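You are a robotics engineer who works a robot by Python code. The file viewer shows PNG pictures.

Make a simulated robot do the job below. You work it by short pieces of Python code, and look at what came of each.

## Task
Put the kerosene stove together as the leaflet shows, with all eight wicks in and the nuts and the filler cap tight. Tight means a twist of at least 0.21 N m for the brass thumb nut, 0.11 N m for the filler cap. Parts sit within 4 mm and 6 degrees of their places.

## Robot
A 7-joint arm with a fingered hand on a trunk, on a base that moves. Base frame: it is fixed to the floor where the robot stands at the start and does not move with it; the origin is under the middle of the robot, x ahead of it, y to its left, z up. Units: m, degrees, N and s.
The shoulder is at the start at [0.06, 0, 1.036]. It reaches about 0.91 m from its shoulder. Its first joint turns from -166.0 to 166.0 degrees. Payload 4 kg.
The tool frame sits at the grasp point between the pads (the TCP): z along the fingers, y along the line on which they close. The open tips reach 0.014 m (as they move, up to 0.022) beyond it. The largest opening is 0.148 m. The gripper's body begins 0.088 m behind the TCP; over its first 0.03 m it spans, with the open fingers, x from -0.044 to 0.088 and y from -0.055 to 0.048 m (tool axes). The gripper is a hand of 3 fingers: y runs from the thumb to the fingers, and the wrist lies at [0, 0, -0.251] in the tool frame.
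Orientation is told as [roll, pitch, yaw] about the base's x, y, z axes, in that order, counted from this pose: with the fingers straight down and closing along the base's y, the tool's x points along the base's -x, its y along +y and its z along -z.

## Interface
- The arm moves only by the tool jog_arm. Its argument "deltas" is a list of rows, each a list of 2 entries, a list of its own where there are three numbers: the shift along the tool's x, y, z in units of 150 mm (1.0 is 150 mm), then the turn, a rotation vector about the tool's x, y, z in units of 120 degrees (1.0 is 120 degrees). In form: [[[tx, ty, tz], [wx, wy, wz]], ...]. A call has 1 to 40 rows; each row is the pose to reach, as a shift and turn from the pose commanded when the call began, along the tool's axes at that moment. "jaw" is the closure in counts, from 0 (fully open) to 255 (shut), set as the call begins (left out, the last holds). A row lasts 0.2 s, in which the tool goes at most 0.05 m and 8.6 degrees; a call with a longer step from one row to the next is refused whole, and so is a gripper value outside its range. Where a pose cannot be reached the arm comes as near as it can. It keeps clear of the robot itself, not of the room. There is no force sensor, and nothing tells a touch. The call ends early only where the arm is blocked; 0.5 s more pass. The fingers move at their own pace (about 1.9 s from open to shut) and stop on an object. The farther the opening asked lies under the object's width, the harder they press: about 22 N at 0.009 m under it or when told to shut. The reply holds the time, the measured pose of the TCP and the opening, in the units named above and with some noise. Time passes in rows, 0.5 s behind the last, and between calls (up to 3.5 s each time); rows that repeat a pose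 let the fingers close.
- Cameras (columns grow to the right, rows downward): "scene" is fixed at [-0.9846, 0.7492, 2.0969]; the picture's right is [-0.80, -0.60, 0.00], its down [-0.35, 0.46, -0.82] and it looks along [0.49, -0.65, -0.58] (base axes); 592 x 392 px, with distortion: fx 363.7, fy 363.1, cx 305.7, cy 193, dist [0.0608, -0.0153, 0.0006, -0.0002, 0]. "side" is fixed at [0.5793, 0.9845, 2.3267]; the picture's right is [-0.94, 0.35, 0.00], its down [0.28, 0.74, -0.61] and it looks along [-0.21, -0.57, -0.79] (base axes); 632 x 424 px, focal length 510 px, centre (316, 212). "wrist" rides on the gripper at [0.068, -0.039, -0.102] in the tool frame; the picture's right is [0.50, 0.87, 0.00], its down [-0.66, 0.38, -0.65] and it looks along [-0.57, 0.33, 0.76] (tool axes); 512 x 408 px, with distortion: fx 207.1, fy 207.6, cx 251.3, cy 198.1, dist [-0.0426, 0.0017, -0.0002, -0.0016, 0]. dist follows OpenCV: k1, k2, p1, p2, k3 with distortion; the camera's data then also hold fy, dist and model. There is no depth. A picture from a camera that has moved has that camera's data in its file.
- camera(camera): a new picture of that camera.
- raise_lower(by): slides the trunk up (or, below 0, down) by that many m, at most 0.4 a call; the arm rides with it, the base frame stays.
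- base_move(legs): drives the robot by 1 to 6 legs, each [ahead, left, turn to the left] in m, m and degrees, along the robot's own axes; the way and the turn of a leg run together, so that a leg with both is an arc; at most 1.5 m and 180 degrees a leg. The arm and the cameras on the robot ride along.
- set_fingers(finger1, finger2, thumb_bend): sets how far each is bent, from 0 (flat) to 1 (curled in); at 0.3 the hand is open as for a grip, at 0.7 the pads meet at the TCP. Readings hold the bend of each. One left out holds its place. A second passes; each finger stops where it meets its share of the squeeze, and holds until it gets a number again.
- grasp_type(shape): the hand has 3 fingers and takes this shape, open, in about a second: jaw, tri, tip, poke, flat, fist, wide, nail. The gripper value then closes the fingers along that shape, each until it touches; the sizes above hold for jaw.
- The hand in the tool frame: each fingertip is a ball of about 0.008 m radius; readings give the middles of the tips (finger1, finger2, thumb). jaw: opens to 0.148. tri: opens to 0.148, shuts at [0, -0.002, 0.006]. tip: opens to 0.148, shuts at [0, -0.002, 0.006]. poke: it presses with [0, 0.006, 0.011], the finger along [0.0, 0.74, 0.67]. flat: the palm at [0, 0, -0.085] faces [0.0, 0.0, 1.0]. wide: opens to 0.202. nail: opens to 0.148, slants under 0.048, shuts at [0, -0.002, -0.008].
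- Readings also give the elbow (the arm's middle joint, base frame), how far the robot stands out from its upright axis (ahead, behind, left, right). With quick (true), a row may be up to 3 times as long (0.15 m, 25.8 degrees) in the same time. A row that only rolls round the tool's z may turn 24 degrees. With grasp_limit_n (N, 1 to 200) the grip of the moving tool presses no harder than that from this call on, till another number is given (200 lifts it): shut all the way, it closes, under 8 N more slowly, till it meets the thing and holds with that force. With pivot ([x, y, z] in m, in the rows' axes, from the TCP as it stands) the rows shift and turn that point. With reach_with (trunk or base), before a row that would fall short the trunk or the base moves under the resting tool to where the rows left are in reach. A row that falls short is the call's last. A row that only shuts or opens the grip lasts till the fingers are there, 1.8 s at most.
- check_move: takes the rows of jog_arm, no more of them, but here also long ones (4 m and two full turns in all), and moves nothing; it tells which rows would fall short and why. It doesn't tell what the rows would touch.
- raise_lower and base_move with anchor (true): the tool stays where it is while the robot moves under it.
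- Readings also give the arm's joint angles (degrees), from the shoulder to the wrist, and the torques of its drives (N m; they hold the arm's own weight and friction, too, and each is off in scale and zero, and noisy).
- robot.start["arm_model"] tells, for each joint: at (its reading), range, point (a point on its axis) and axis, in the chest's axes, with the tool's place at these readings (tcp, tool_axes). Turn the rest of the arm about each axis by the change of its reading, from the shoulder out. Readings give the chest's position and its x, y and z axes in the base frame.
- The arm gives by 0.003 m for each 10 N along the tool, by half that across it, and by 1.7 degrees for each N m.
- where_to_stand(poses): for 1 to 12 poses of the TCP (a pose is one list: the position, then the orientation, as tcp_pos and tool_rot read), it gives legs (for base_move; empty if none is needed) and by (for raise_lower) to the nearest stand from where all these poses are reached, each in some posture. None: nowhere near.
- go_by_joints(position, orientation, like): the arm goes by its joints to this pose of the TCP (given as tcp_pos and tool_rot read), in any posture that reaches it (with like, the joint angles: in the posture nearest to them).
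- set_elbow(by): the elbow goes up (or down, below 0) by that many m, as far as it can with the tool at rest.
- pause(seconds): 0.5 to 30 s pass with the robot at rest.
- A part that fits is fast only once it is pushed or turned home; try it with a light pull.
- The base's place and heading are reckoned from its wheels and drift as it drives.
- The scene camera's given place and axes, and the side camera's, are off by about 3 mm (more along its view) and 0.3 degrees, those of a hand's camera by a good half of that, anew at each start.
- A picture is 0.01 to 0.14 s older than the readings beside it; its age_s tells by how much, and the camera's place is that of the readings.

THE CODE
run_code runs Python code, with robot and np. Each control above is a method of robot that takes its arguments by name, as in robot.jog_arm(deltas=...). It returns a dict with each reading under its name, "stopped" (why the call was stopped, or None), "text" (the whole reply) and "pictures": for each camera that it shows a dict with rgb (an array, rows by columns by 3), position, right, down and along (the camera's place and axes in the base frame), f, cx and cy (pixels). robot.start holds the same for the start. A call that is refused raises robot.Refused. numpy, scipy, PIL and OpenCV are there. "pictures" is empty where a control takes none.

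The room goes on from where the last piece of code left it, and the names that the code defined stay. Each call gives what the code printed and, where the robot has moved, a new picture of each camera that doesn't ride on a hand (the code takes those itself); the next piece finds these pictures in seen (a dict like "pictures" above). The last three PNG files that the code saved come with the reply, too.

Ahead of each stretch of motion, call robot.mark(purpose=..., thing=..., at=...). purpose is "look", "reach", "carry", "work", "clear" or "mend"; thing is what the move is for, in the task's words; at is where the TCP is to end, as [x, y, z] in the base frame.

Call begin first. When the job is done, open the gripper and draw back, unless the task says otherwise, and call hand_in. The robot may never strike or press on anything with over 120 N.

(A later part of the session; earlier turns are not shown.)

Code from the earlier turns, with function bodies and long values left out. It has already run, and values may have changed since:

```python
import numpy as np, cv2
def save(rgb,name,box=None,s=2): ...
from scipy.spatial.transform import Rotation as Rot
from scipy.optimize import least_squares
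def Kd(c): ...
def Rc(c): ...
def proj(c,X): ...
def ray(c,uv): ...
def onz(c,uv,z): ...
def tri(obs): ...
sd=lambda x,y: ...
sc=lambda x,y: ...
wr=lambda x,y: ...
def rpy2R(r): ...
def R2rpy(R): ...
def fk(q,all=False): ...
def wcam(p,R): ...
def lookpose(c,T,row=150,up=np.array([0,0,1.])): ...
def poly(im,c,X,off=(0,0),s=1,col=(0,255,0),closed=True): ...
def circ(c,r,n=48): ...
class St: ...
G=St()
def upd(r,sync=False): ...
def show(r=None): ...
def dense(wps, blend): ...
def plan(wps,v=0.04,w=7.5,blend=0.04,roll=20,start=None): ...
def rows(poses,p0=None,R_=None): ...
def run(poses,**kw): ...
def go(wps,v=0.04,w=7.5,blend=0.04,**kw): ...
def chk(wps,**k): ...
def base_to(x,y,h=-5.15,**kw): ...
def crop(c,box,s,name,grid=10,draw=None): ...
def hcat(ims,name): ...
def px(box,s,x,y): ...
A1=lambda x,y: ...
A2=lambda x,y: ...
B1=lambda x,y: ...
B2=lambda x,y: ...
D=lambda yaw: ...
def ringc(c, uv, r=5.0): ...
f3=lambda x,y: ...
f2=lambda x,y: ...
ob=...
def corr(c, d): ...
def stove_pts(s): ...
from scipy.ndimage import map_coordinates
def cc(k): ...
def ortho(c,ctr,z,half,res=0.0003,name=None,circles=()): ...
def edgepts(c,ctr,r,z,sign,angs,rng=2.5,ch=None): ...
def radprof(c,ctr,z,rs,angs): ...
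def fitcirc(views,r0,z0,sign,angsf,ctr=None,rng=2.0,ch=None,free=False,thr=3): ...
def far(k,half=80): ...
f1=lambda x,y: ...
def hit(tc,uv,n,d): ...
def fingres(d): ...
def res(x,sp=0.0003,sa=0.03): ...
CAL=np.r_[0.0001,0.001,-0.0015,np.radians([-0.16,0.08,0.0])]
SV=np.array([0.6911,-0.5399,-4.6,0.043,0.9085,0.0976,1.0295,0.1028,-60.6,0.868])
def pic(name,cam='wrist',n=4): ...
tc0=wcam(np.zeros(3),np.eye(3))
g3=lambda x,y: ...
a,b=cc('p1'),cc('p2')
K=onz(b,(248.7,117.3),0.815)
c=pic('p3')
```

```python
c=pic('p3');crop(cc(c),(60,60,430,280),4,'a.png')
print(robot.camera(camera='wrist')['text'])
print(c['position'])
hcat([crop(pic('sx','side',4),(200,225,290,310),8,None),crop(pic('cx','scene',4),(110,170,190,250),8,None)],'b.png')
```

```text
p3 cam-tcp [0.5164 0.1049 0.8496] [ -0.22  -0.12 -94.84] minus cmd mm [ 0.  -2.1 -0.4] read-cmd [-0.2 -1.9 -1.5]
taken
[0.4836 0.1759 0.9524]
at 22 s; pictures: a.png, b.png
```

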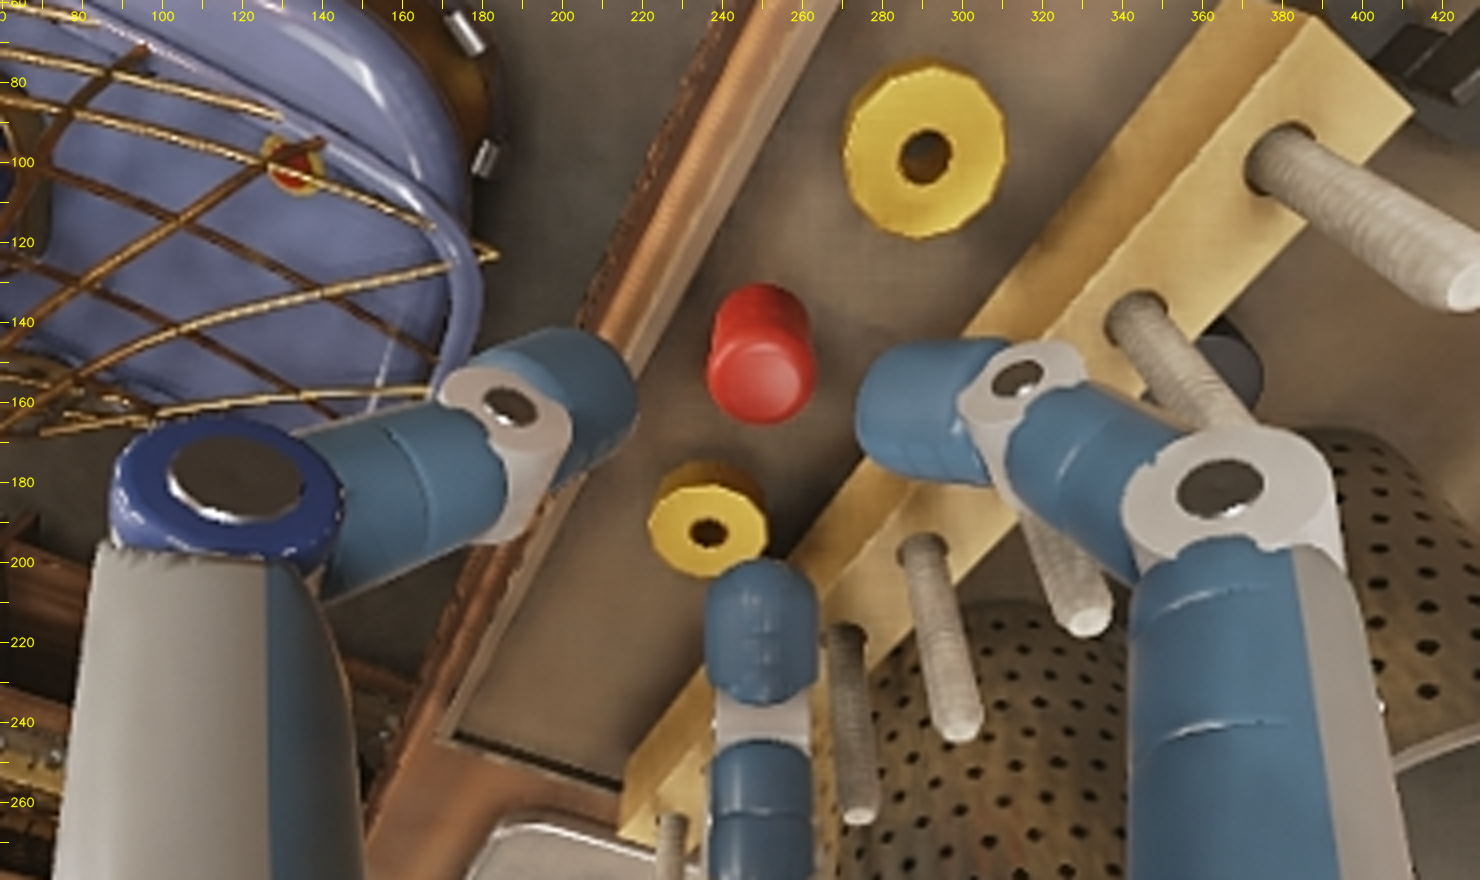

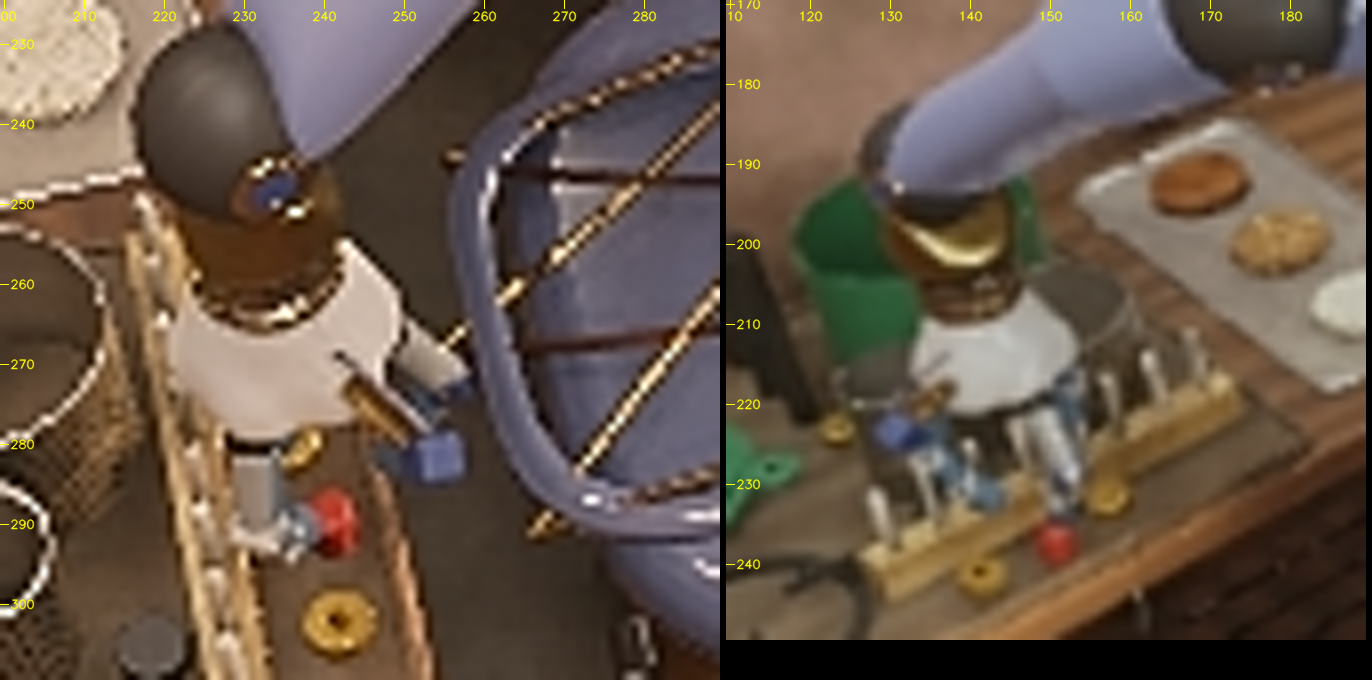

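```python
tc=corr(tc0,CAL)
def fj(th=None,f1=None):
    out=[]
    for nme,uvs,n_,e_ in [('thumb',th,np.array([1.,0,0]),np.array([0,-1.,0])),('f1',f1,np.array([.5,-.866,0]),np.array([.866,.5,0]))]:
        if uvs is None: continue
        for uv,hw in zip(uvs,(0.0105,0.0088)):
            X=hit(tc,uv,n_,hw);print(nme,'r %.4f z %.4f'%(X@e_,X[2]))
fj([(118.5,179),(187,161)],[(364.5,181.5),(313.7,154)])
fj([(85.5,177.5),(98.9,123.4)],[(412,177.3),(397.4,124.3)])
a=cc('p3')
print('knob top',tri([(b,(248.7,117.6)),(a,(250.3,154.0))]))
print('nut2',tri([(b,(277.3,74.7)),(a,(290.8,98.8))]))
print('nut1',tri([(b,(238.3,151.8)),(a,(236.6,192.6))]))
print('rack corner bottom',tri([(b,g3(995,136)),(a,g3(1104,173))]),'top',tri([(b,g3(1082,194)),(a,g3(1240,262))]))
print('wick8 top',tri([(b,(358.3,85.8)),(a,g3(1287,392))]))
print('wick8 d',np.linalg.norm(onz(a,g3(1215,375),0.85)-onz(a,g3(1245,325),0.85)))
```

```text
thumb r 0.0577 z -0.0481
thumb r 0.0398 z -0.0192
f1 r 0.0528 z -0.0462
f1 r 0.0412 z -0.0136
thumb r 0.0655 z -0.0526
thumb r 0.0781 z -0.0205
f1 r 0.0653 z -0.0523
f1 r 0.0772 z -0.0199
knob top (array([0.5167, 0.1035, 0.8102]), [array([-0.1,  0. ]), array([ 0.1, -0. ])])
nut2 (array([0.5251, 0.1508, 0.8043]), [array([ 0., -0.]), array([-0.,  0.])])
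nut1 (array([0.523 , 0.0599, 0.8062]), [array([-0., -0.]), array([0., 0.])])
rack corner bottom (array([0.5598, 0.1936, 0.7941]), [array([ 0.1, -0.3]), array([-0.2,  0.4])]) top (array([0.5832, 0.1919, 0.8206]), [array([ 0.2, -0.4]), array([-0.4,  0.6])])
wick8 top (array([0.5691, 0.1775, 0.8684]), [array([ 0.3, -0.4]), array([-0.5,  0.5])])
wick8 d 0.008638659556453127
at 22 s; pictures: none, as the robot has not moved
```

```python
def err(name):
    c=G.pics[name];return 0.5*(c['tool'][0]+np.array(c['read']['tcp_pos']))-c['cmd'][0]
def grip(jaw,**kw):
    r=run([(G.p.copy(),G.R.copy())],jaw=jaw,**kw);print('w',r['width'],r['bend'],np.array(r['fingertips']).tolist());return r
e=err('p3')
go([(np.array([0.5165,0.104,0.8112])-e,D(-95))],v=0.02);show();print(G.last['fingertips'])
grip(255,grasp_limit_n=20)
c=pic('k1');crop(cc(c),(150,110,350,260),6,'a.png')
```

```text
t 22.9 tcp [0.517, 0.1052, 0.8111] [-0.2, -0.2, -94.9] w 0.0339 bend [0.6, 0.61, 0.61] 
  q [-88.0, 65.4, -48.3, 94.0, 61.1, 51.0, 13.9] tq [-0.73, -10.79, -4.17, -1.84, 0.12, 0.0, -0.1] base [0.1409, -0.2723, -4.9] cz 1.1352 stop None
[[0.0222, 0.0133, 0.0061], [-0.0206, 0.013, 0.0052], [0.0002, -0.0243, 0.0054]]
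w 0.0164 [0.66, 0.67, 0.65] [[0.0129, 0.0081, 0.0066], [-0.0134, 0.007, 0.0062], [0.0002, -0.015, 0.0054]]
k1 cam-tcp [0.5155 0.105  0.8101] [ -0.31  -0.11 -94.87] minus cmd mm [-1.1 -1.  -2. ] read-cmd [ 0.3 -0.8 -1.2]
at 24 s; pictures: scene, side, a.png
```

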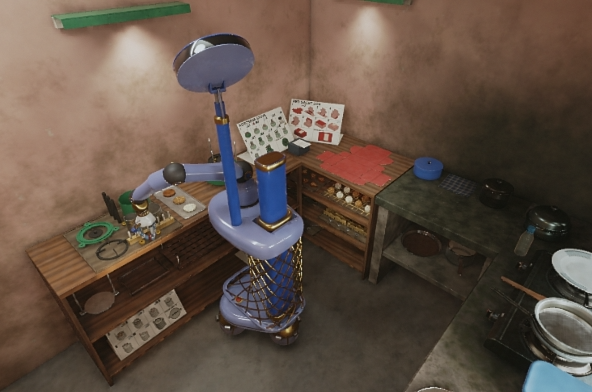

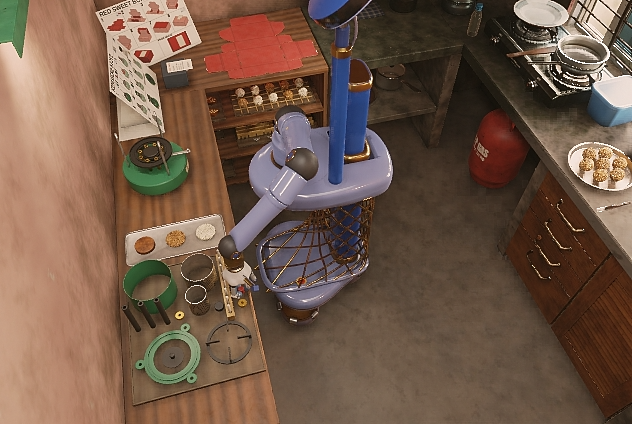

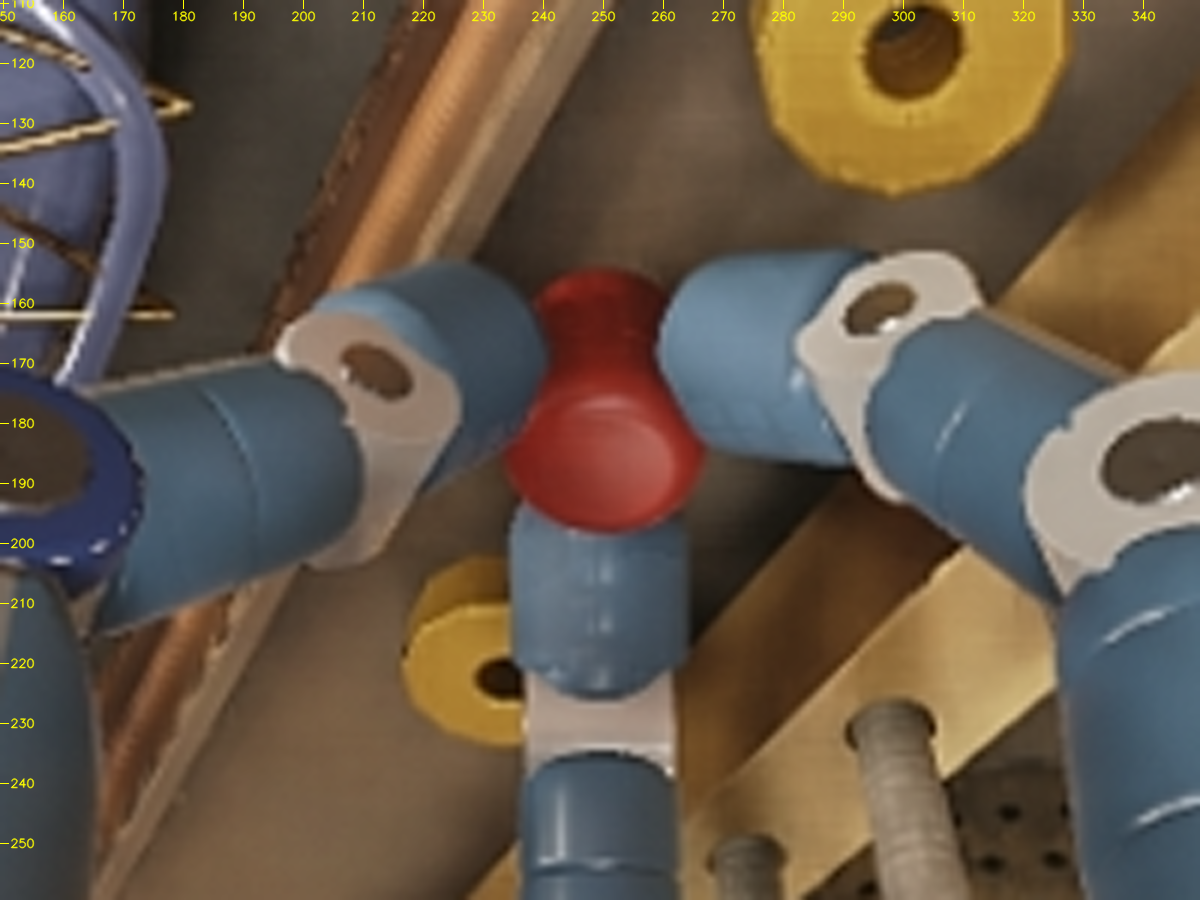

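```python
robot.mark(purpose='carry',thing='red knob',at=[0.554,-0.528,0.90])
p0=G.p.copy()
go([(p0+[0,0,0.13],D(-95)),([0.53,-0.35,0.97],D(-95)),([0.5537,-0.528,0.96],D(-95))],v=[0.03,0.045,0.04],blend=0.05);show()
c=pic('k2');crop(cc(c),(150,60,430,290),5,'a.png')
```

```text
t 28.9 tcp [0.5543, -0.5303, 0.9599] [-0.3, 0.0, -94.9] w 0.0171 bend [0.66, 0.67, 0.65] 
  q [-13.2, 41.5, -58.2, 108.8, 43.0, 55.2, -65.6] tq [-0.65, -7.95, -3.69, -2.84, 0.11, 0.01, -0.02] base [0.1409, -0.2723, -4.9] cz 1.1348 stop None
k2 cam-tcp [ 0.5535 -0.5308  0.9606] [ -0.36  -0.06 -94.79] minus cmd mm [-0.2 -2.8  0.6] read-cmd [ 0.6 -2.3 -0.1]
at 29 s; pictures: scene, side, a.png
```

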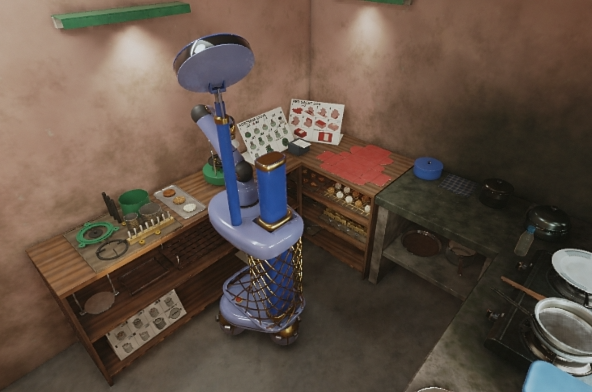

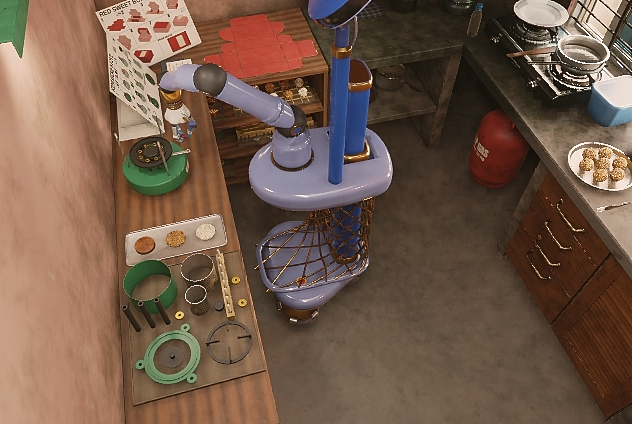

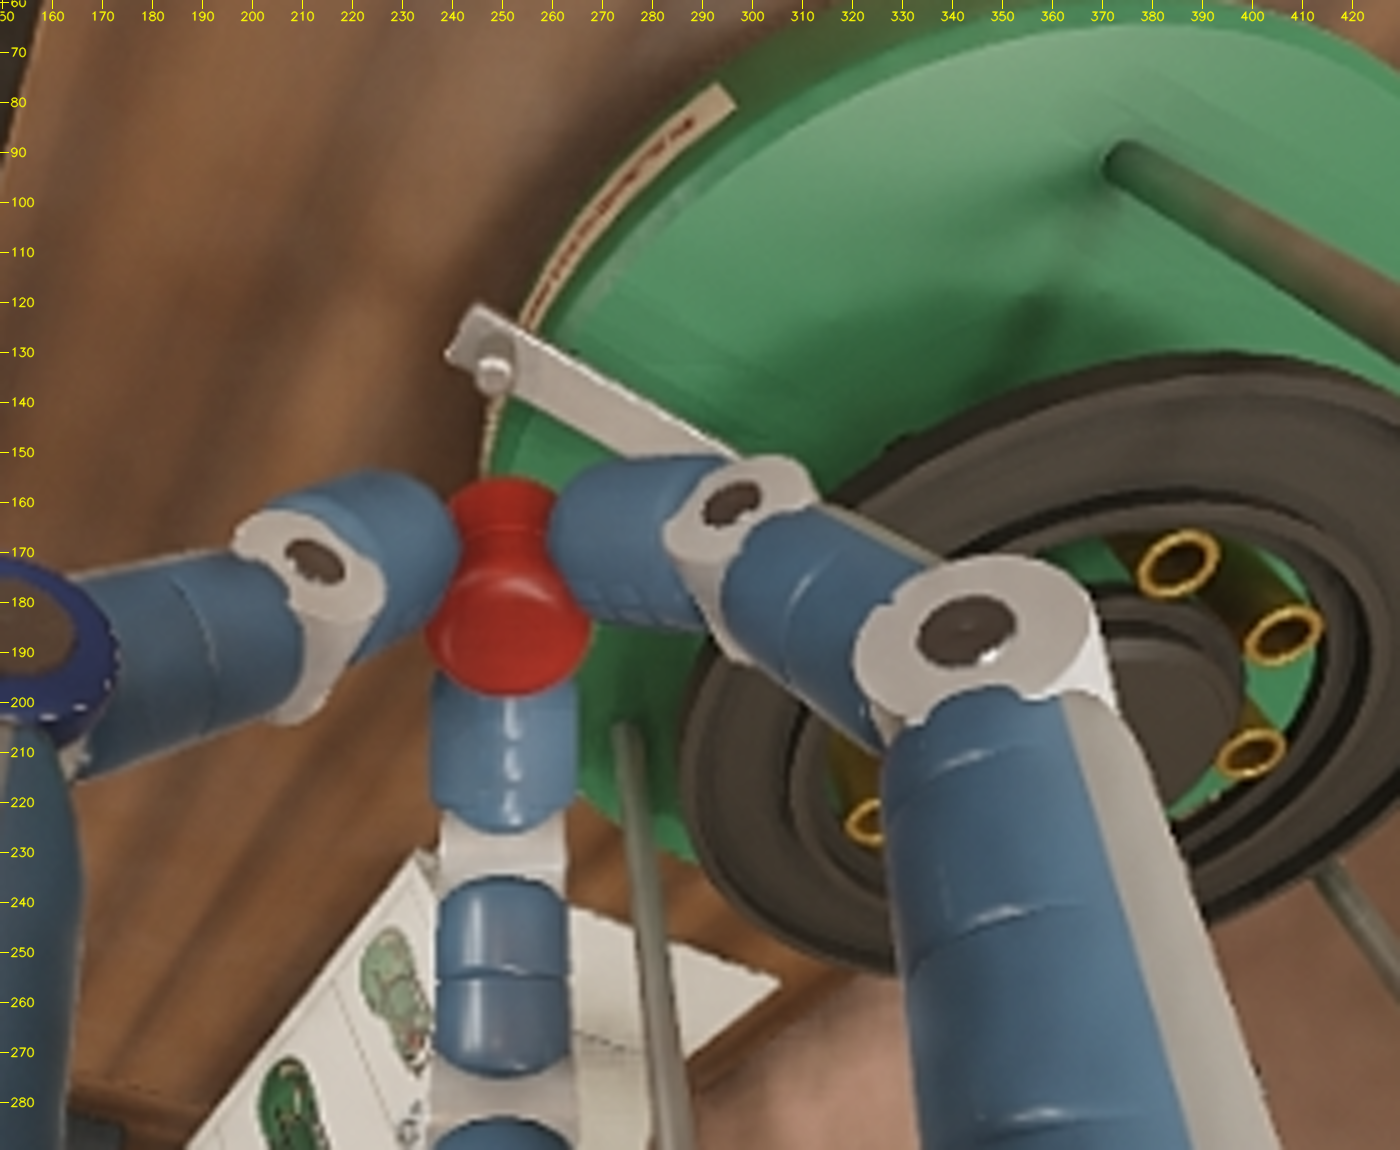

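```python
def ring_obs(c,X,r=0.0058,search=0.0):
    im=c['rgb'].astype(np.float32);Y=np.clip((im[...,0]+im[...,1])/2-im[...,2],0,None)*(im[...,0]>im[...,1]*0.98)+0.25*im[...,0]
    a=np.linspace(0,2*np.pi,32,endpoint=False);u=np.c_[np.cos(a),np.sin(a),0*a];X=np.array(X,float)
    def prof(X,rr):
        uv=proj(c,(X+rr[None,:,None]*u[:,None,:]).reshape(-1,3));return map_coordinates(Y,[uv[:,1],uv[:,0]],order=1).reshape(32,-1)
    if search:
        g=np.arange(-search,search+1e-6,0.0007);best=None
        for dx in g:
            for dy in g:
                v=prof(X+[dx,dy,0],np.array([0.002,r]));sc=np.mean(v[:,1])+np.percentile(v[:,1],25)-2*v[:,0].mean()
                if best is None or sc>best[0]: best=(sc,X+[dx,dy,0])
        X=best[1]
    rr=np.linspace(r*.55,r*1.45,28)
    for it in range(3):
        V=prof(X,rr);W=np.clip(V-(V.max(1)*.6+V.min(1)*.4)[:,None],0,None)+1e-6;rk=(W*rr).sum(1)/W.sum(1)
        q=V.max(1)-np.maximum(V[:,0],V[:,-1]);ok=q>8
        if ok.sum()<16: return None,0
        A=np.c_[u[:,:2],np.ones(32)][ok];w=np.ones(ok.sum())
        for j in range(3):
            sol=np.linalg.lstsq(A*w[:,None],rk[ok]*w,rcond=None)[0];w=1/np.sqrt(1+((A@sol-rk[ok])/0.0003)**2)
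        X=X+[sol[0],sol[1],0]
    return proj(c,X)[0],ok.mean()
def fit_stove(name,ks=range(8),search=0.004,extra={},freez=True,verbose=True,sv=None):
    c=cc(name);sv=(SV if sv is None else sv).copy();o=stove_pts(sv);obs=dict(extra)
    for k in ks:
        uv=proj(c,o['t%d'%k])[0]
        if not(8<uv[0]<504 and 8<uv[1]<400): continue
        uv,q=ring_obs(c,o['t%d'%k],search=search)
        if q>0.75: obs['t%d'%k]=uv
    def mk(x):
        s=sv.copy();s[0]+=x[0];s[1]+=x[1];s[2]+=x[2];s[[4,6,9]]+=x[3];return s
    def f(x):
        o=stove_pts(mk(x));return np.r_[np.concatenate([(proj(c,o[j])[0]-uv)/(0.15 if j[0]=='t' else 0.4) for j,uv in obs.items()]),x[3]/(0.0007 if freez else 1e-5),x[2]/0.5,x[:2]/0.01]
    s=least_squares(f,np.zeros(4),x_scale=[1e-3,1e-3,.5,1e-3],loss='soft_l1')
    if verbose: print(name,list(obs),'d',s.x*[1e3,1e3,1,1e3],'res',np.round(s.fun[:-4],1))
    c0=G.pics[name];c0['obs']=obs
    return mk(s.x)
S1=fit_stove('k2',ks=[1,2,3],search=0.005);print(S1)
c=cc('k2');pin=onz(c,(247.9,134.6),0.8893);print('pin',pin)
print('model pin',S1[:2]+0.138*np.array([np.cos(np.radians(S1[2]+180)),np.sin(np.radians(S1[2]+180))]))
print('axis px',proj(tc,[[0,0,z] for z in (-0.002,0,0.006,0.019,0.03,0.07)]).round(1).tolist())
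print('knob top',onz(tc,(251,187.0),-0.0008),'edge',onz(tc,(250.5,155),0.019))
crop(c,(150,60,430,290),5,'a.png',draw=[(circ(v,0.0058),) for k,v in stove_pts(S1).items() if k[0]=='t']+[(circ(pin,0.003),)]);
```

```text
k2 ['t1', 't2'] d [-1.5019 -2.5863  0.0991  0.0157] res [-0.1  0.   0.1 -0. ]
[  0.6896  -0.5425  -4.5009   0.043    0.9085   0.0976   1.0295   0.1028 -60.6      0.868 ]
pin [ 0.5507 -0.5315  0.8893]
model pin [ 0.552  -0.5317]
axis px [[250.6, 185.1], [250.6, 183.2], [250.6, 177.6], [250.6, 166.8], [250.6, 158.7], [250.6, 135.7]]
knob top [-0.002   0.0014 -0.0008] edge [ 0.008  -0.0047  0.019 ]
at 29 s; pictures: a.png
```

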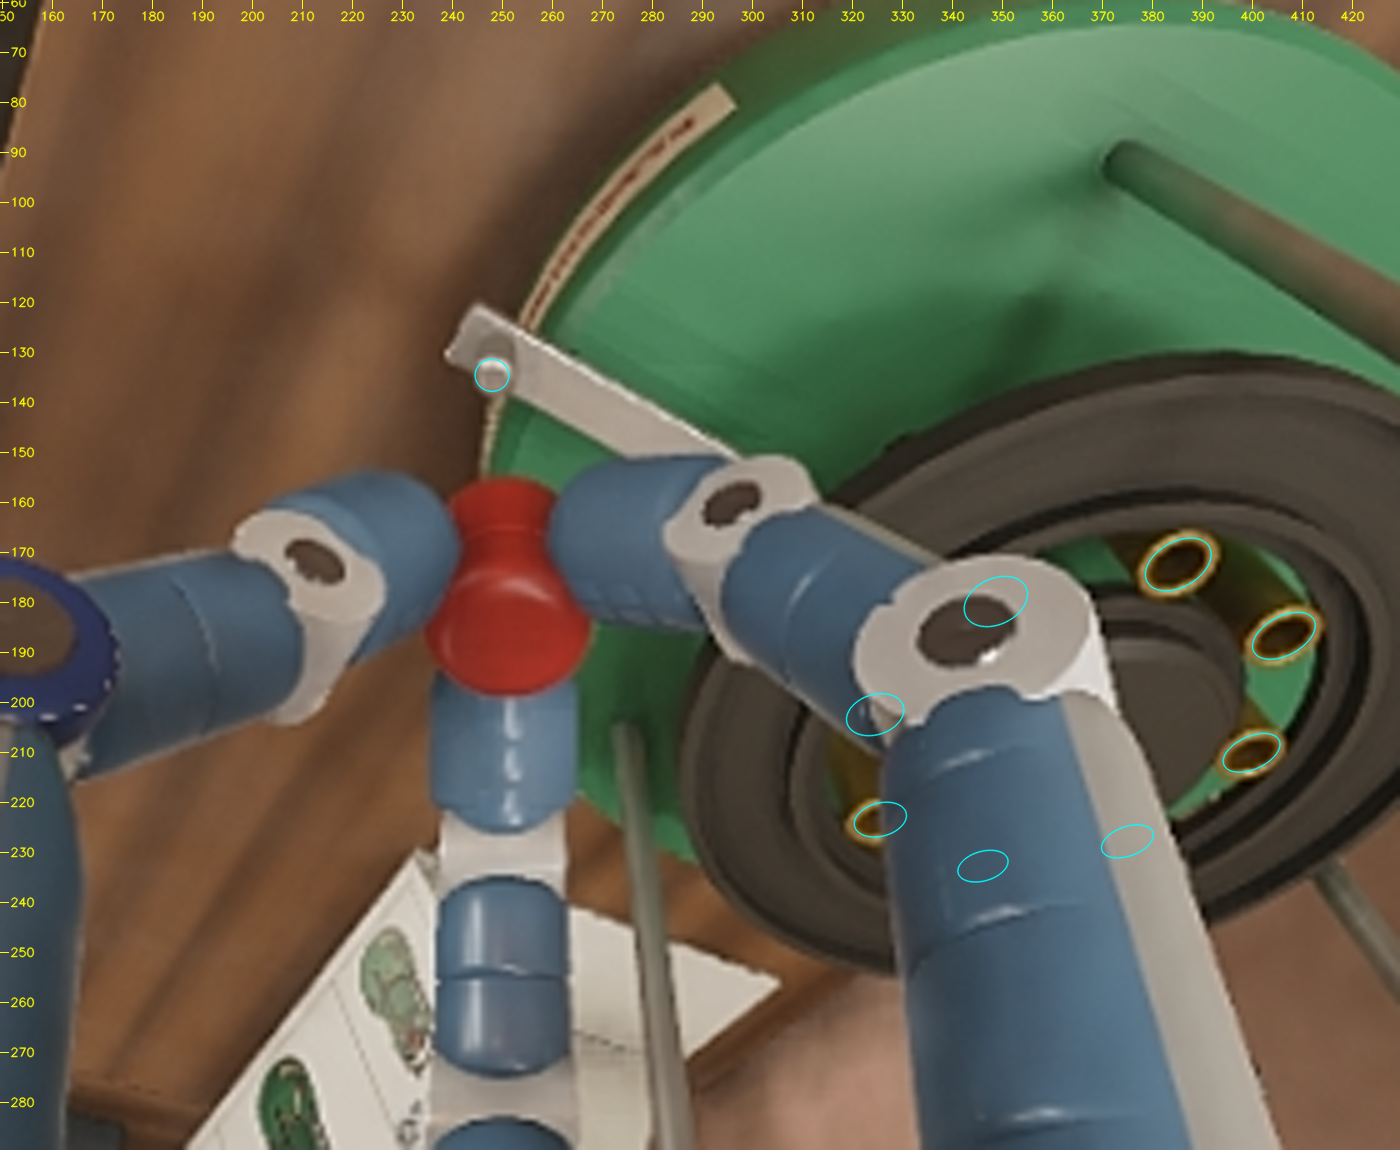

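```python
e=err('k2')
go([(np.array([0.551,-0.5315,0.931])-e,D(-95))],v=0.02)
c=pic('k3');c=cc(c);crop(c,(215,115,295,205),12,'a.png',draw=[(circ(pin,0.003),)]);
```

```text
k3 cam-tcp [ 0.5513 -0.53    0.9315] [ -0.28  -0.13 -94.86] minus cmd mm [ 0.5 -1.   0.7] read-cmd [ 1.5 -1.6 -0.4]
at 30 s; pictures: scene, side, a.png
```

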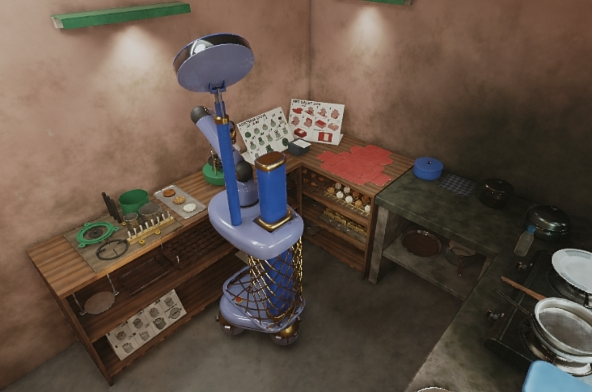

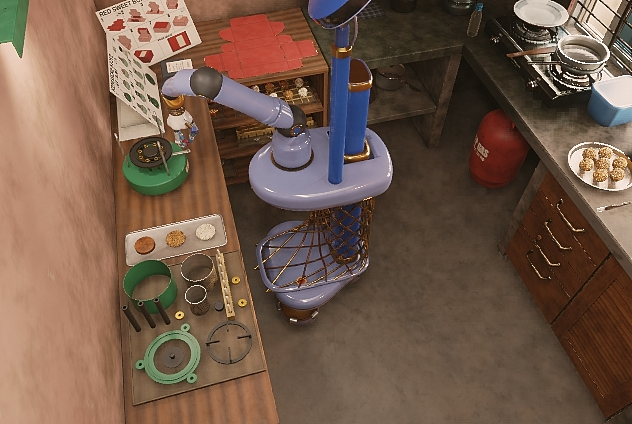

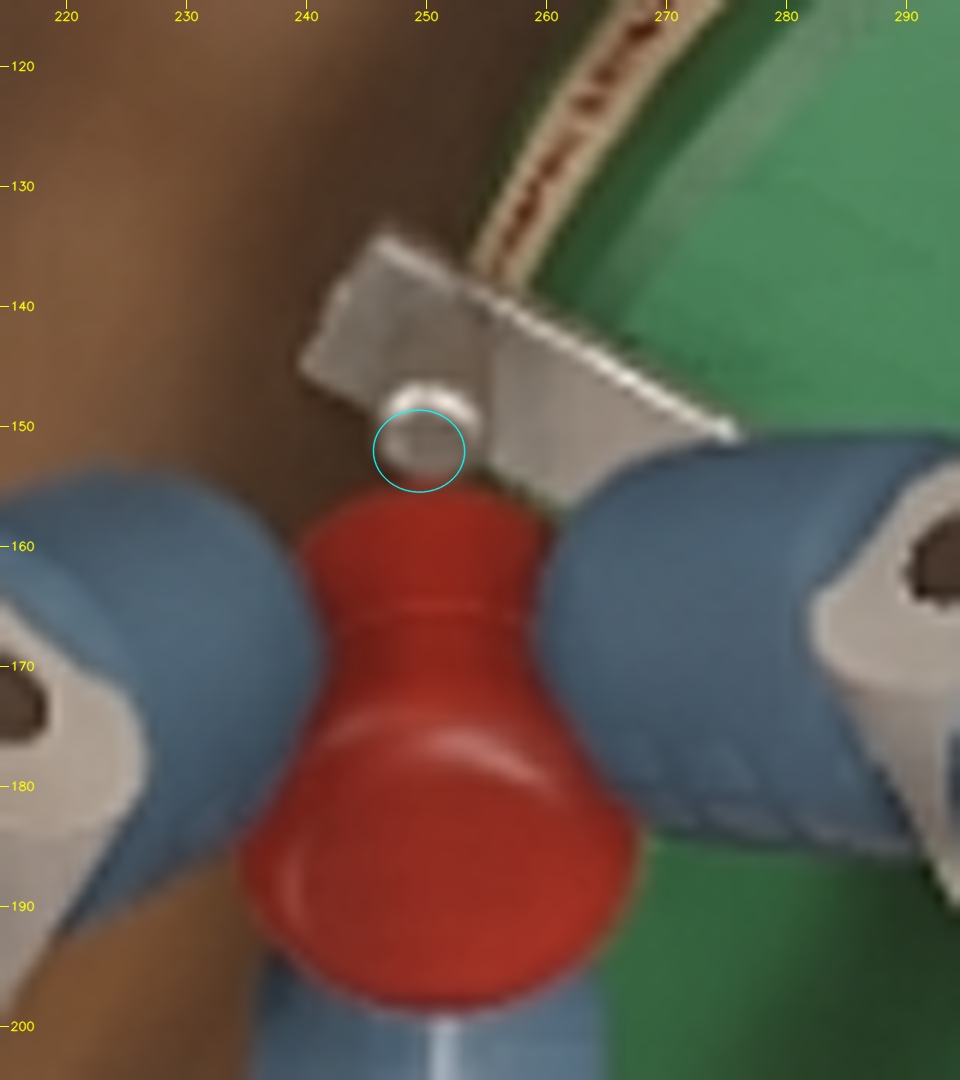

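```python
print(tri([(cc('k2'),(247.9,134.8)),(cc('k3'),(250.3,151.3))]))
print('lever corner',tri([(cc('k2'),(238.8,130.5)),(cc('k3'),(239.6,145))]))
o=onz(tc,(250.3,151.3),0.042);print('pin in tool',o)
d=G.R@np.r_[o[:2],0];print(d)
robot.mark(purpose='work',thing='red knob',at=[0.551,-0.5315,0.895])
def down(z,v=0.006,dxy=(0,0),**kw):
    p=G.p.copy();p[:2]+=dxy;p[2]=z
    r=go([(p,G.R)],v=v,**kw);print('cmd',G.p,'read-cmd mm',((r['tcp_pos']-G.p)*1000).round(1),'rot',r['tool_rot'],'w',r['width'],'tq',r['joint torques']);return r
p=G.p+d*[1,1,0]+[0,-0.0003,0];p[2]=0.914
go([(p,G.R),([p[0],p[1],0.897],G.R)],v=[0.012,0.005],blend=0);show();print((G.last['tcp_pos']-G.p)*1000)
c=pic('k4');crop(cc(c),(205,115,305,215),10,'a.png');
```

```text
(array([ 0.5526, -0.5348,  0.881 ]), [array([ 0.4, -0.1]), array([-0.5,  0.1])])
lever corner (array([ 0.5455, -0.543 ,  0.8608]), [array([ 0.2, -0. ]), array([-0.3,  0. ])])
pin in tool [-0.0004 -0.      0.042 ]
[-0.0001 -0.0004  0.    ]
t 31.4 tcp [0.5502, -0.5308, 0.8971] [-0.2, -0.1, -94.9] w 0.0169 bend [0.66, 0.67, 0.65] 
  q [-8.5, 47.2, -51.4, 110.8, 50.2, 48.0, -70.9] tq [0.12, -8.48, -3.27, -2.57, 0.11, -0.07, -0.09] base [0.1409, -0.2723, -4.9] cz 1.1353 stop None
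[-0.5179 -1.1278  0.1   ]
k4 cam-tcp [ 0.55   -0.5314  0.8974] [ -0.23  -0.1  -94.82] minus cmd mm [-0.7 -1.7  0.4] read-cmd [-0.5 -1.1  0.1]
at 31 s; pictures: scene, side, a.png
```

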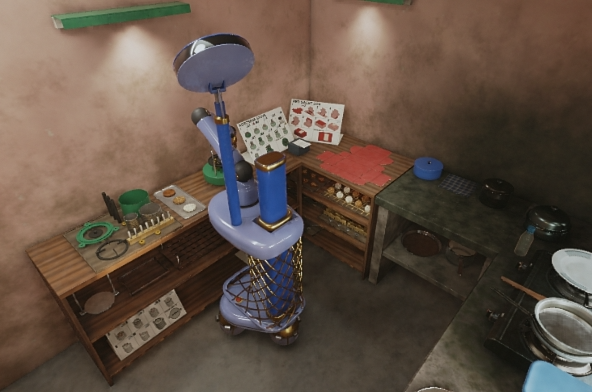

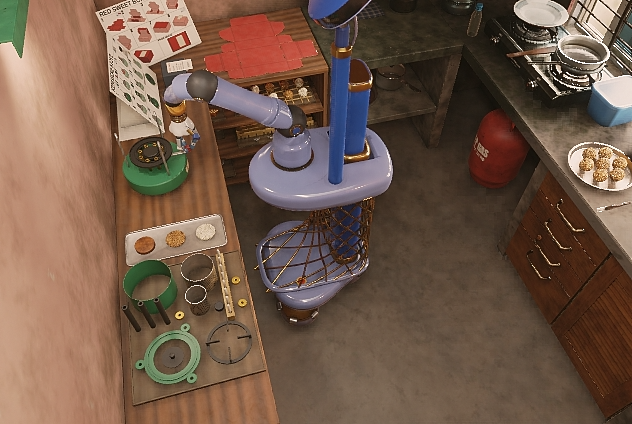

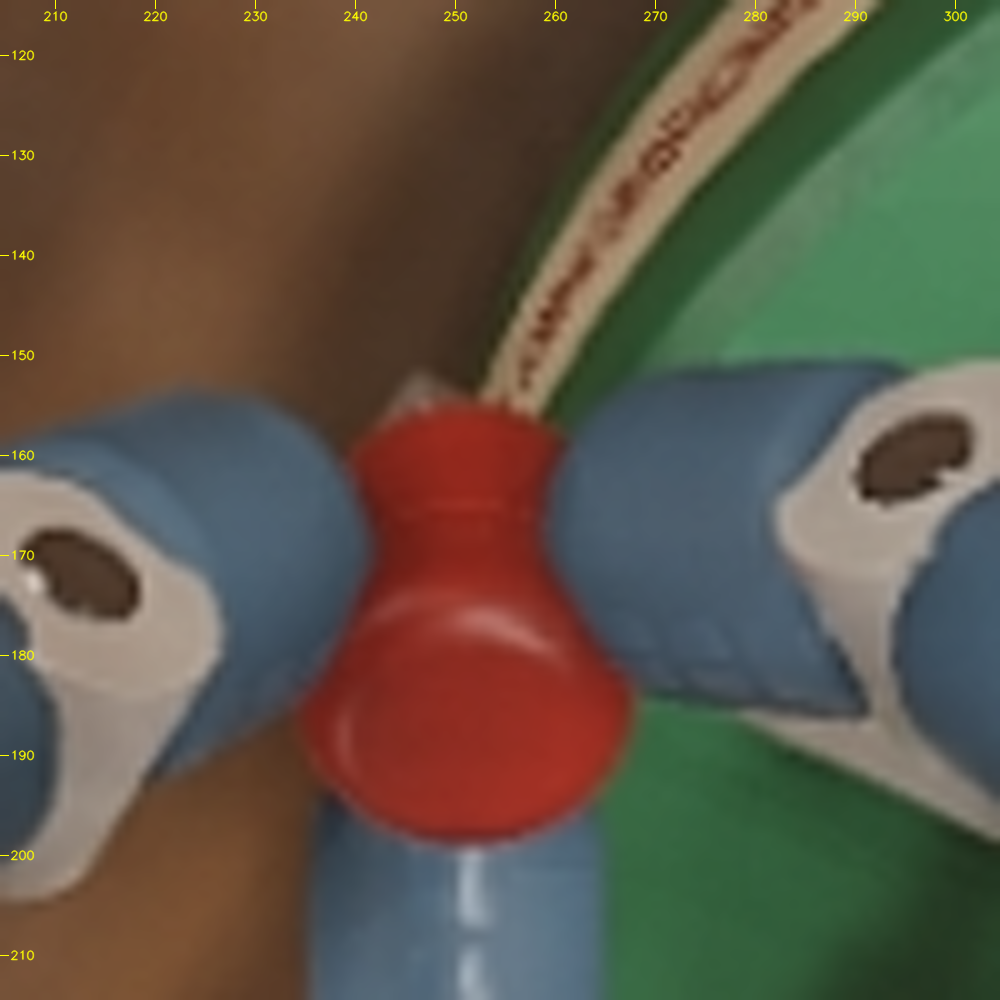

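```python
print('corner',tri([(cc('k2'),(245.2,120.5)),(cc('k3'),(246.3,134.3)),(cc('k4'),(246.5,152))]))
sh=np.r_[S1[:2]-SV[:2],0]
def shifted(k,sh):
    c=dict(cc(k));c['position']=c['position']+sh;return c
print('corner+s4',tri([(cc('k2'),(245.2,120.5)),(cc('k3'),(246.3,134.3)),(cc('k4'),(246.5,152)),(shifted('s4',sh),f3(356,495)),(shifted('s2',sh),f2(910,181))]))
print('pin+s4',tri([(cc('k2'),(247.9,134.8)),(cc('k3'),(250.3,151.3)),(shifted('s4',sh),ob['s4']['pin']),(shifted('s1',sh),ob['s1']['pin'])]))
```

```text
corner (array([ 0.5471, -0.5316,  0.8591]), [array([-0.2,  0. ]), array([-0.3, -0. ]), array([0.7, 0. ])])
corner+s4 (array([ 0.5452, -0.5288,  0.8669]), [array([-1. , -0.4]), array([-1.2,  0.1]), array([-0.3,  1.1]), array([-0.7, -1. ]), array([-1.9,  2.5])])
pin+s4 (array([ 0.5514, -0.5311,  0.8886]), [array([ 0.9, -0.6]), array([0.1, 0.3]), array([-0.8, -0.7]), array([-0.3,  0.1])])
at 31 s; pictures: none, as the robot has not moved
```

```python
down(0.890,v=0.004)
c=pic('k5');i1=crop(cc(c),(215,135,295,215),9,None)
down(0.886,v=0.004)
c=pic('k6');hcat([i1,crop(cc(c),(215,135,295,215),9,None)],'a.png')
```

```text
cmd [ 0.5507 -0.5297  0.89  ] read-cmd mm [ 1.4 -1.2  4.6] rot [-0.1, -0.1, -94.9] w 0.0182 tq [-0.31, -6.31, -2.27, -1.59, 0.1, -0.27, -0.08]
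k5 cam-tcp [ 0.5506 -0.5305  0.8945] [ -0.13  -0.18 -94.97] minus cmd mm [-0.1 -0.9  4.5] read-cmd [ 1.4 -1.2  4.6]
cmd [ 0.5507 -0.5297  0.886 ] read-cmd mm [ 0.9 -1.6  7.2] rot [0.1, -0.2, -94.8] w 0.0182 tq [0.13, -3.91, -0.72, -0.21, 0.01, -0.21, -0.03]
k6 cam-tcp [ 0.5512 -0.5298  0.8936] [  0.08  -0.17 -94.94] minus cmd mm [ 0.5 -0.2  7.6] read-cmd [ 0.9 -1.6  7.2]
at 33 s; pictures: scene, side, a.png
```

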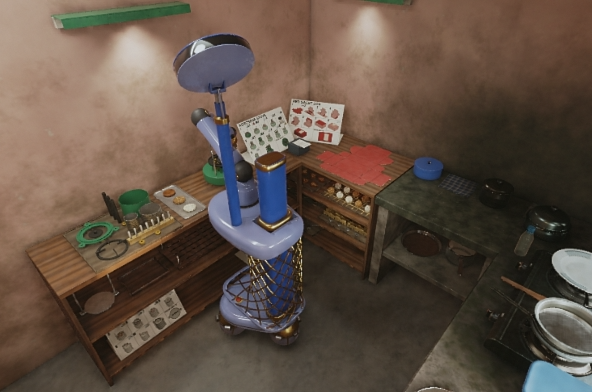

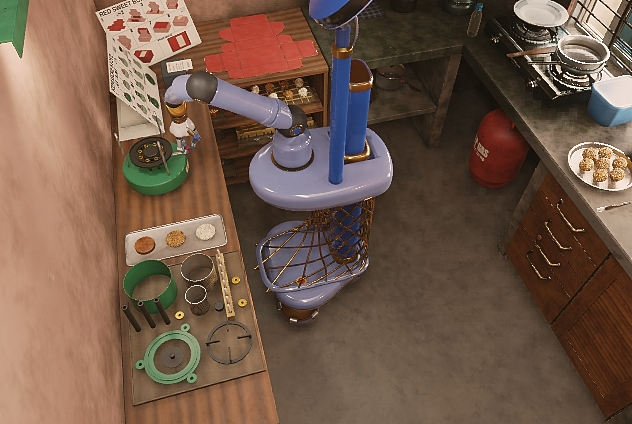

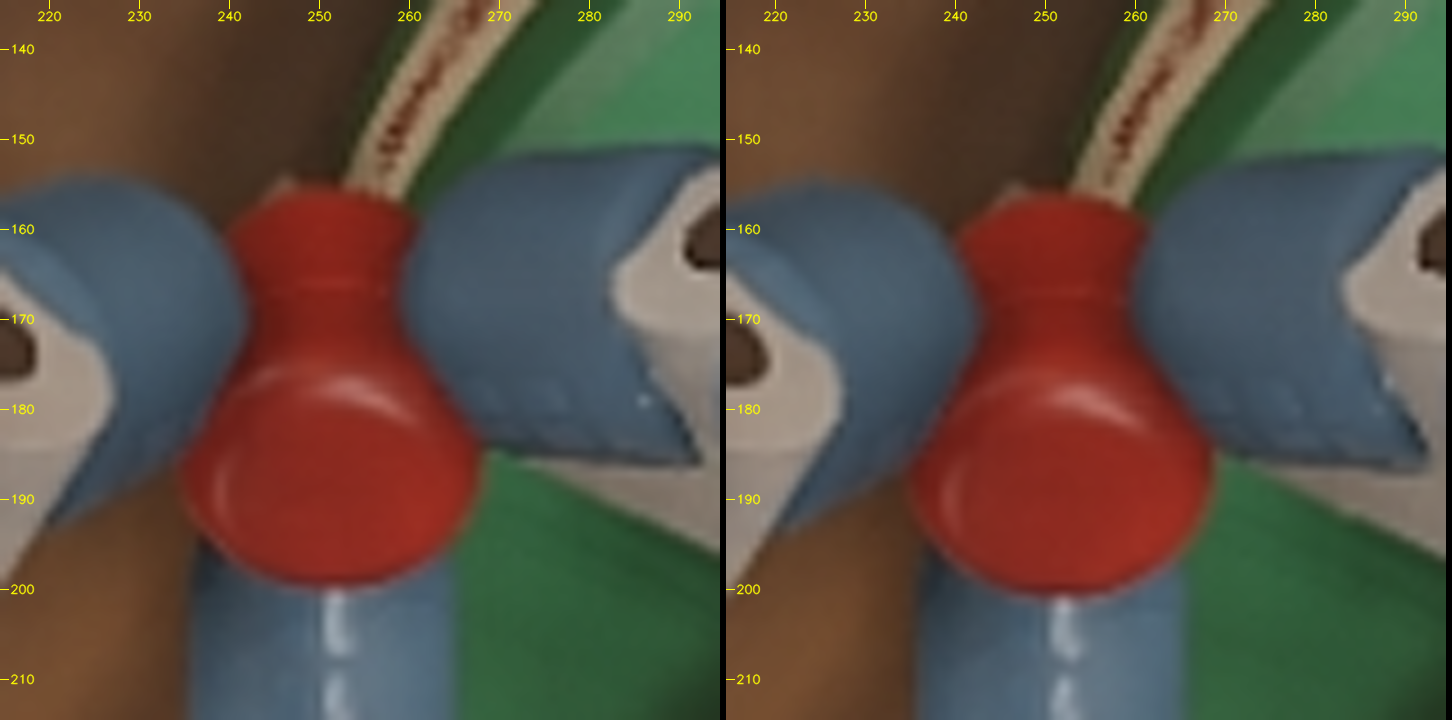

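```python
down(0.8985,v=0.005)
c=pic('k7');hcat([crop(cc('k5'),(215,115,315,215),7,None),crop(cc(c),(215,115,315,215),7,None)],'a.png')
```

```text
cmd [ 0.5507 -0.5297  0.8985] read-cmd mm [ 1.2 -1.5 -2.4] rot [-0.1, 0.0, -94.9] w 0.0175 tq [-0.19, -9.72, -4.75, -3.33, 0.01, -0.04, -0.08]
k7 cam-tcp [ 0.5505 -0.5308  0.8961] [ -0.18  -0.01 -95.  ] minus cmd mm [-0.2 -1.2 -2.4] read-cmd [ 1.2 -1.5 -2.4]
at 34 s; pictures: scene, side, a.png
```

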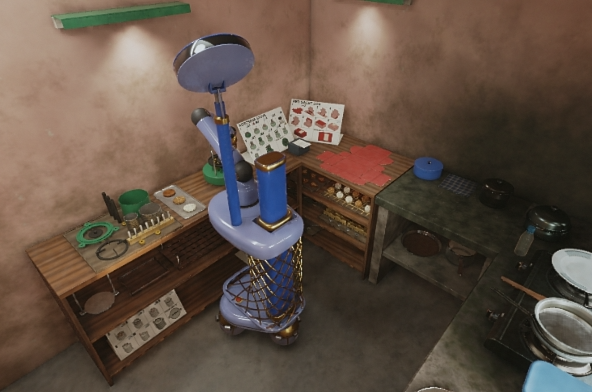

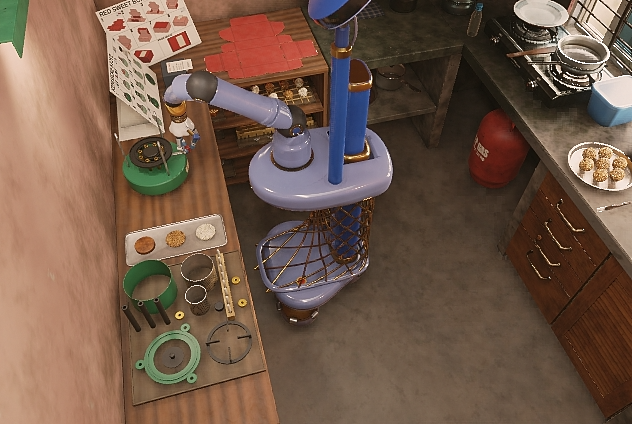

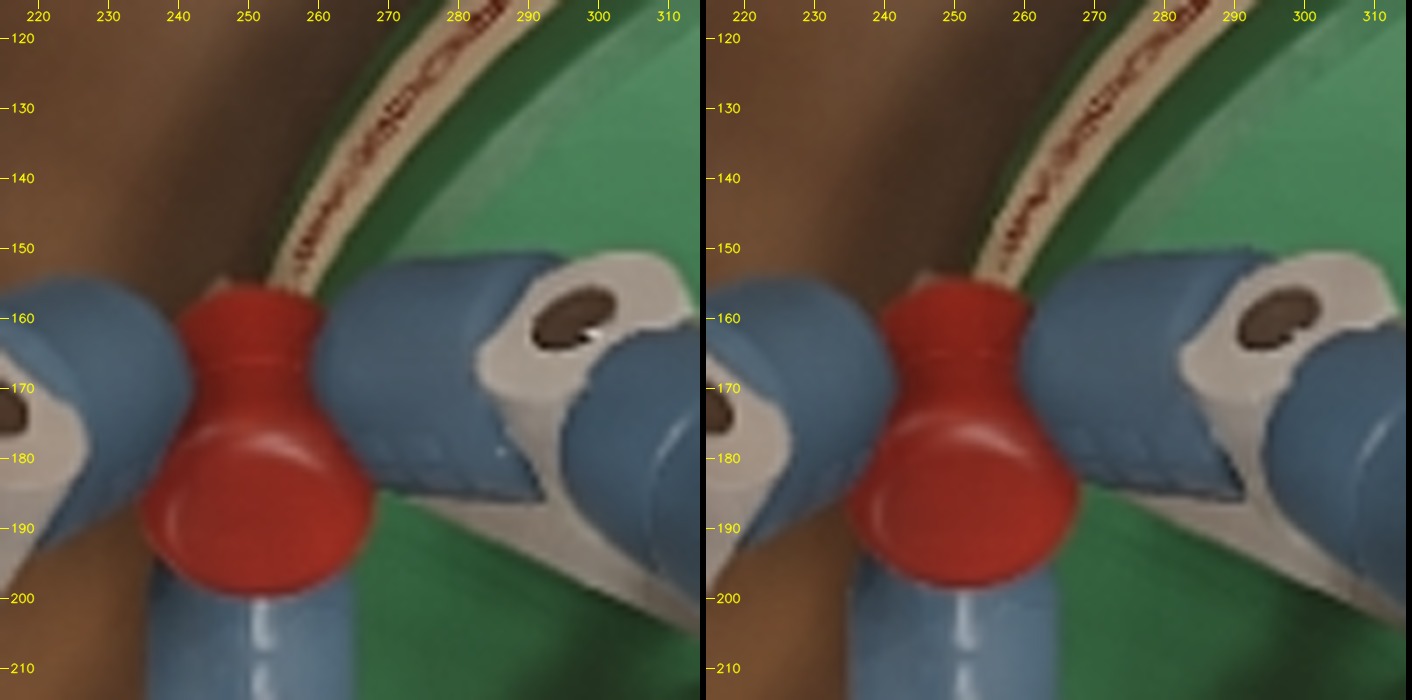

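```python
SV=S1.copy()
robot.mark(purpose='clear',thing='red knob',at=[0.55,-0.53,0.97])
p=G.p.copy();p[2]=0.8955
run([(p,G.R)],jaw=110);print(G.last['width'],G.last['fingertips'])
def tilt(yaw,az,t):
    # hand with given yaw, wrist leaning toward azimuth az by t degrees
    a=np.radians(az);return Rot.from_rotvec(np.radians(t)*np.array([-np.sin(a),np.cos(a),0])).as_matrix()@D(yaw)
go([(p+[0,0,0.06],G.R)],v=0.03)
c=pic('k8');i1=crop(cc(c),(190,90,330,200),7,'b.png')
robot.mark(purpose='reach',thing='filler cap',at=[0.62,0.175,0.83])
w1=[([0.54,-0.35,0.99],D(-85)),([0.625,0.165,0.935],tilt(-30,240,12))]
print(chk(w1,v=0.048));go(w1,v=0.048,blend=0.08);show();print(G.last['fingertips'])
c=pic('c1');save(c['rgb'],'a.png',s=3)
```

```text
0.0203 [[0.016, 0.0093, 0.0062], [-0.0146, 0.0086, 0.0062], [-0.0001, -0.0171, 0.0051]]
k8 cam-tcp [ 0.5504 -0.532   0.955 ] [ -0.03  -0.13 -95.04] minus cmd mm [-0.3 -2.3 -0.5] read-cmd [ 1.2 -1.  -1. ]
every row is in reach
fingertips at the last pose, as now bent (base frame): [[0.6, 0.208, 0.934], [0.675, 0.165, 0.934], [0.601, 0.123, 0.919]]
t 39.8 tcp [0.6237, 0.1642, 0.934] [11.8, 0.3, -30.0] w 0.0836 bend [0.48, 0.47, 0.48] 
  q [-72.5, 54.5, -39.5, 76.4, 45.2, 52.6, -42.0] tq [0.3, -11.94, -3.14, -3.8, 0.28, -0.12, -0.13] base [0.1409, -0.2723, -4.9] cz 1.1354 stop None
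[[0.043, 0.0244, 0.0048], [-0.0428, 0.0249, 0.0068], [0.0002, -0.0501, 0.0056]]
c1 cam-tcp [0.6236 0.1628 0.9338] [ 11.88   0.19 -30.05] minus cmd mm [-1.4 -2.2 -1.2] read-cmd [-1.3 -0.8 -1. ]
at 40 s; pictures: scene, side, b.png, a.png
```

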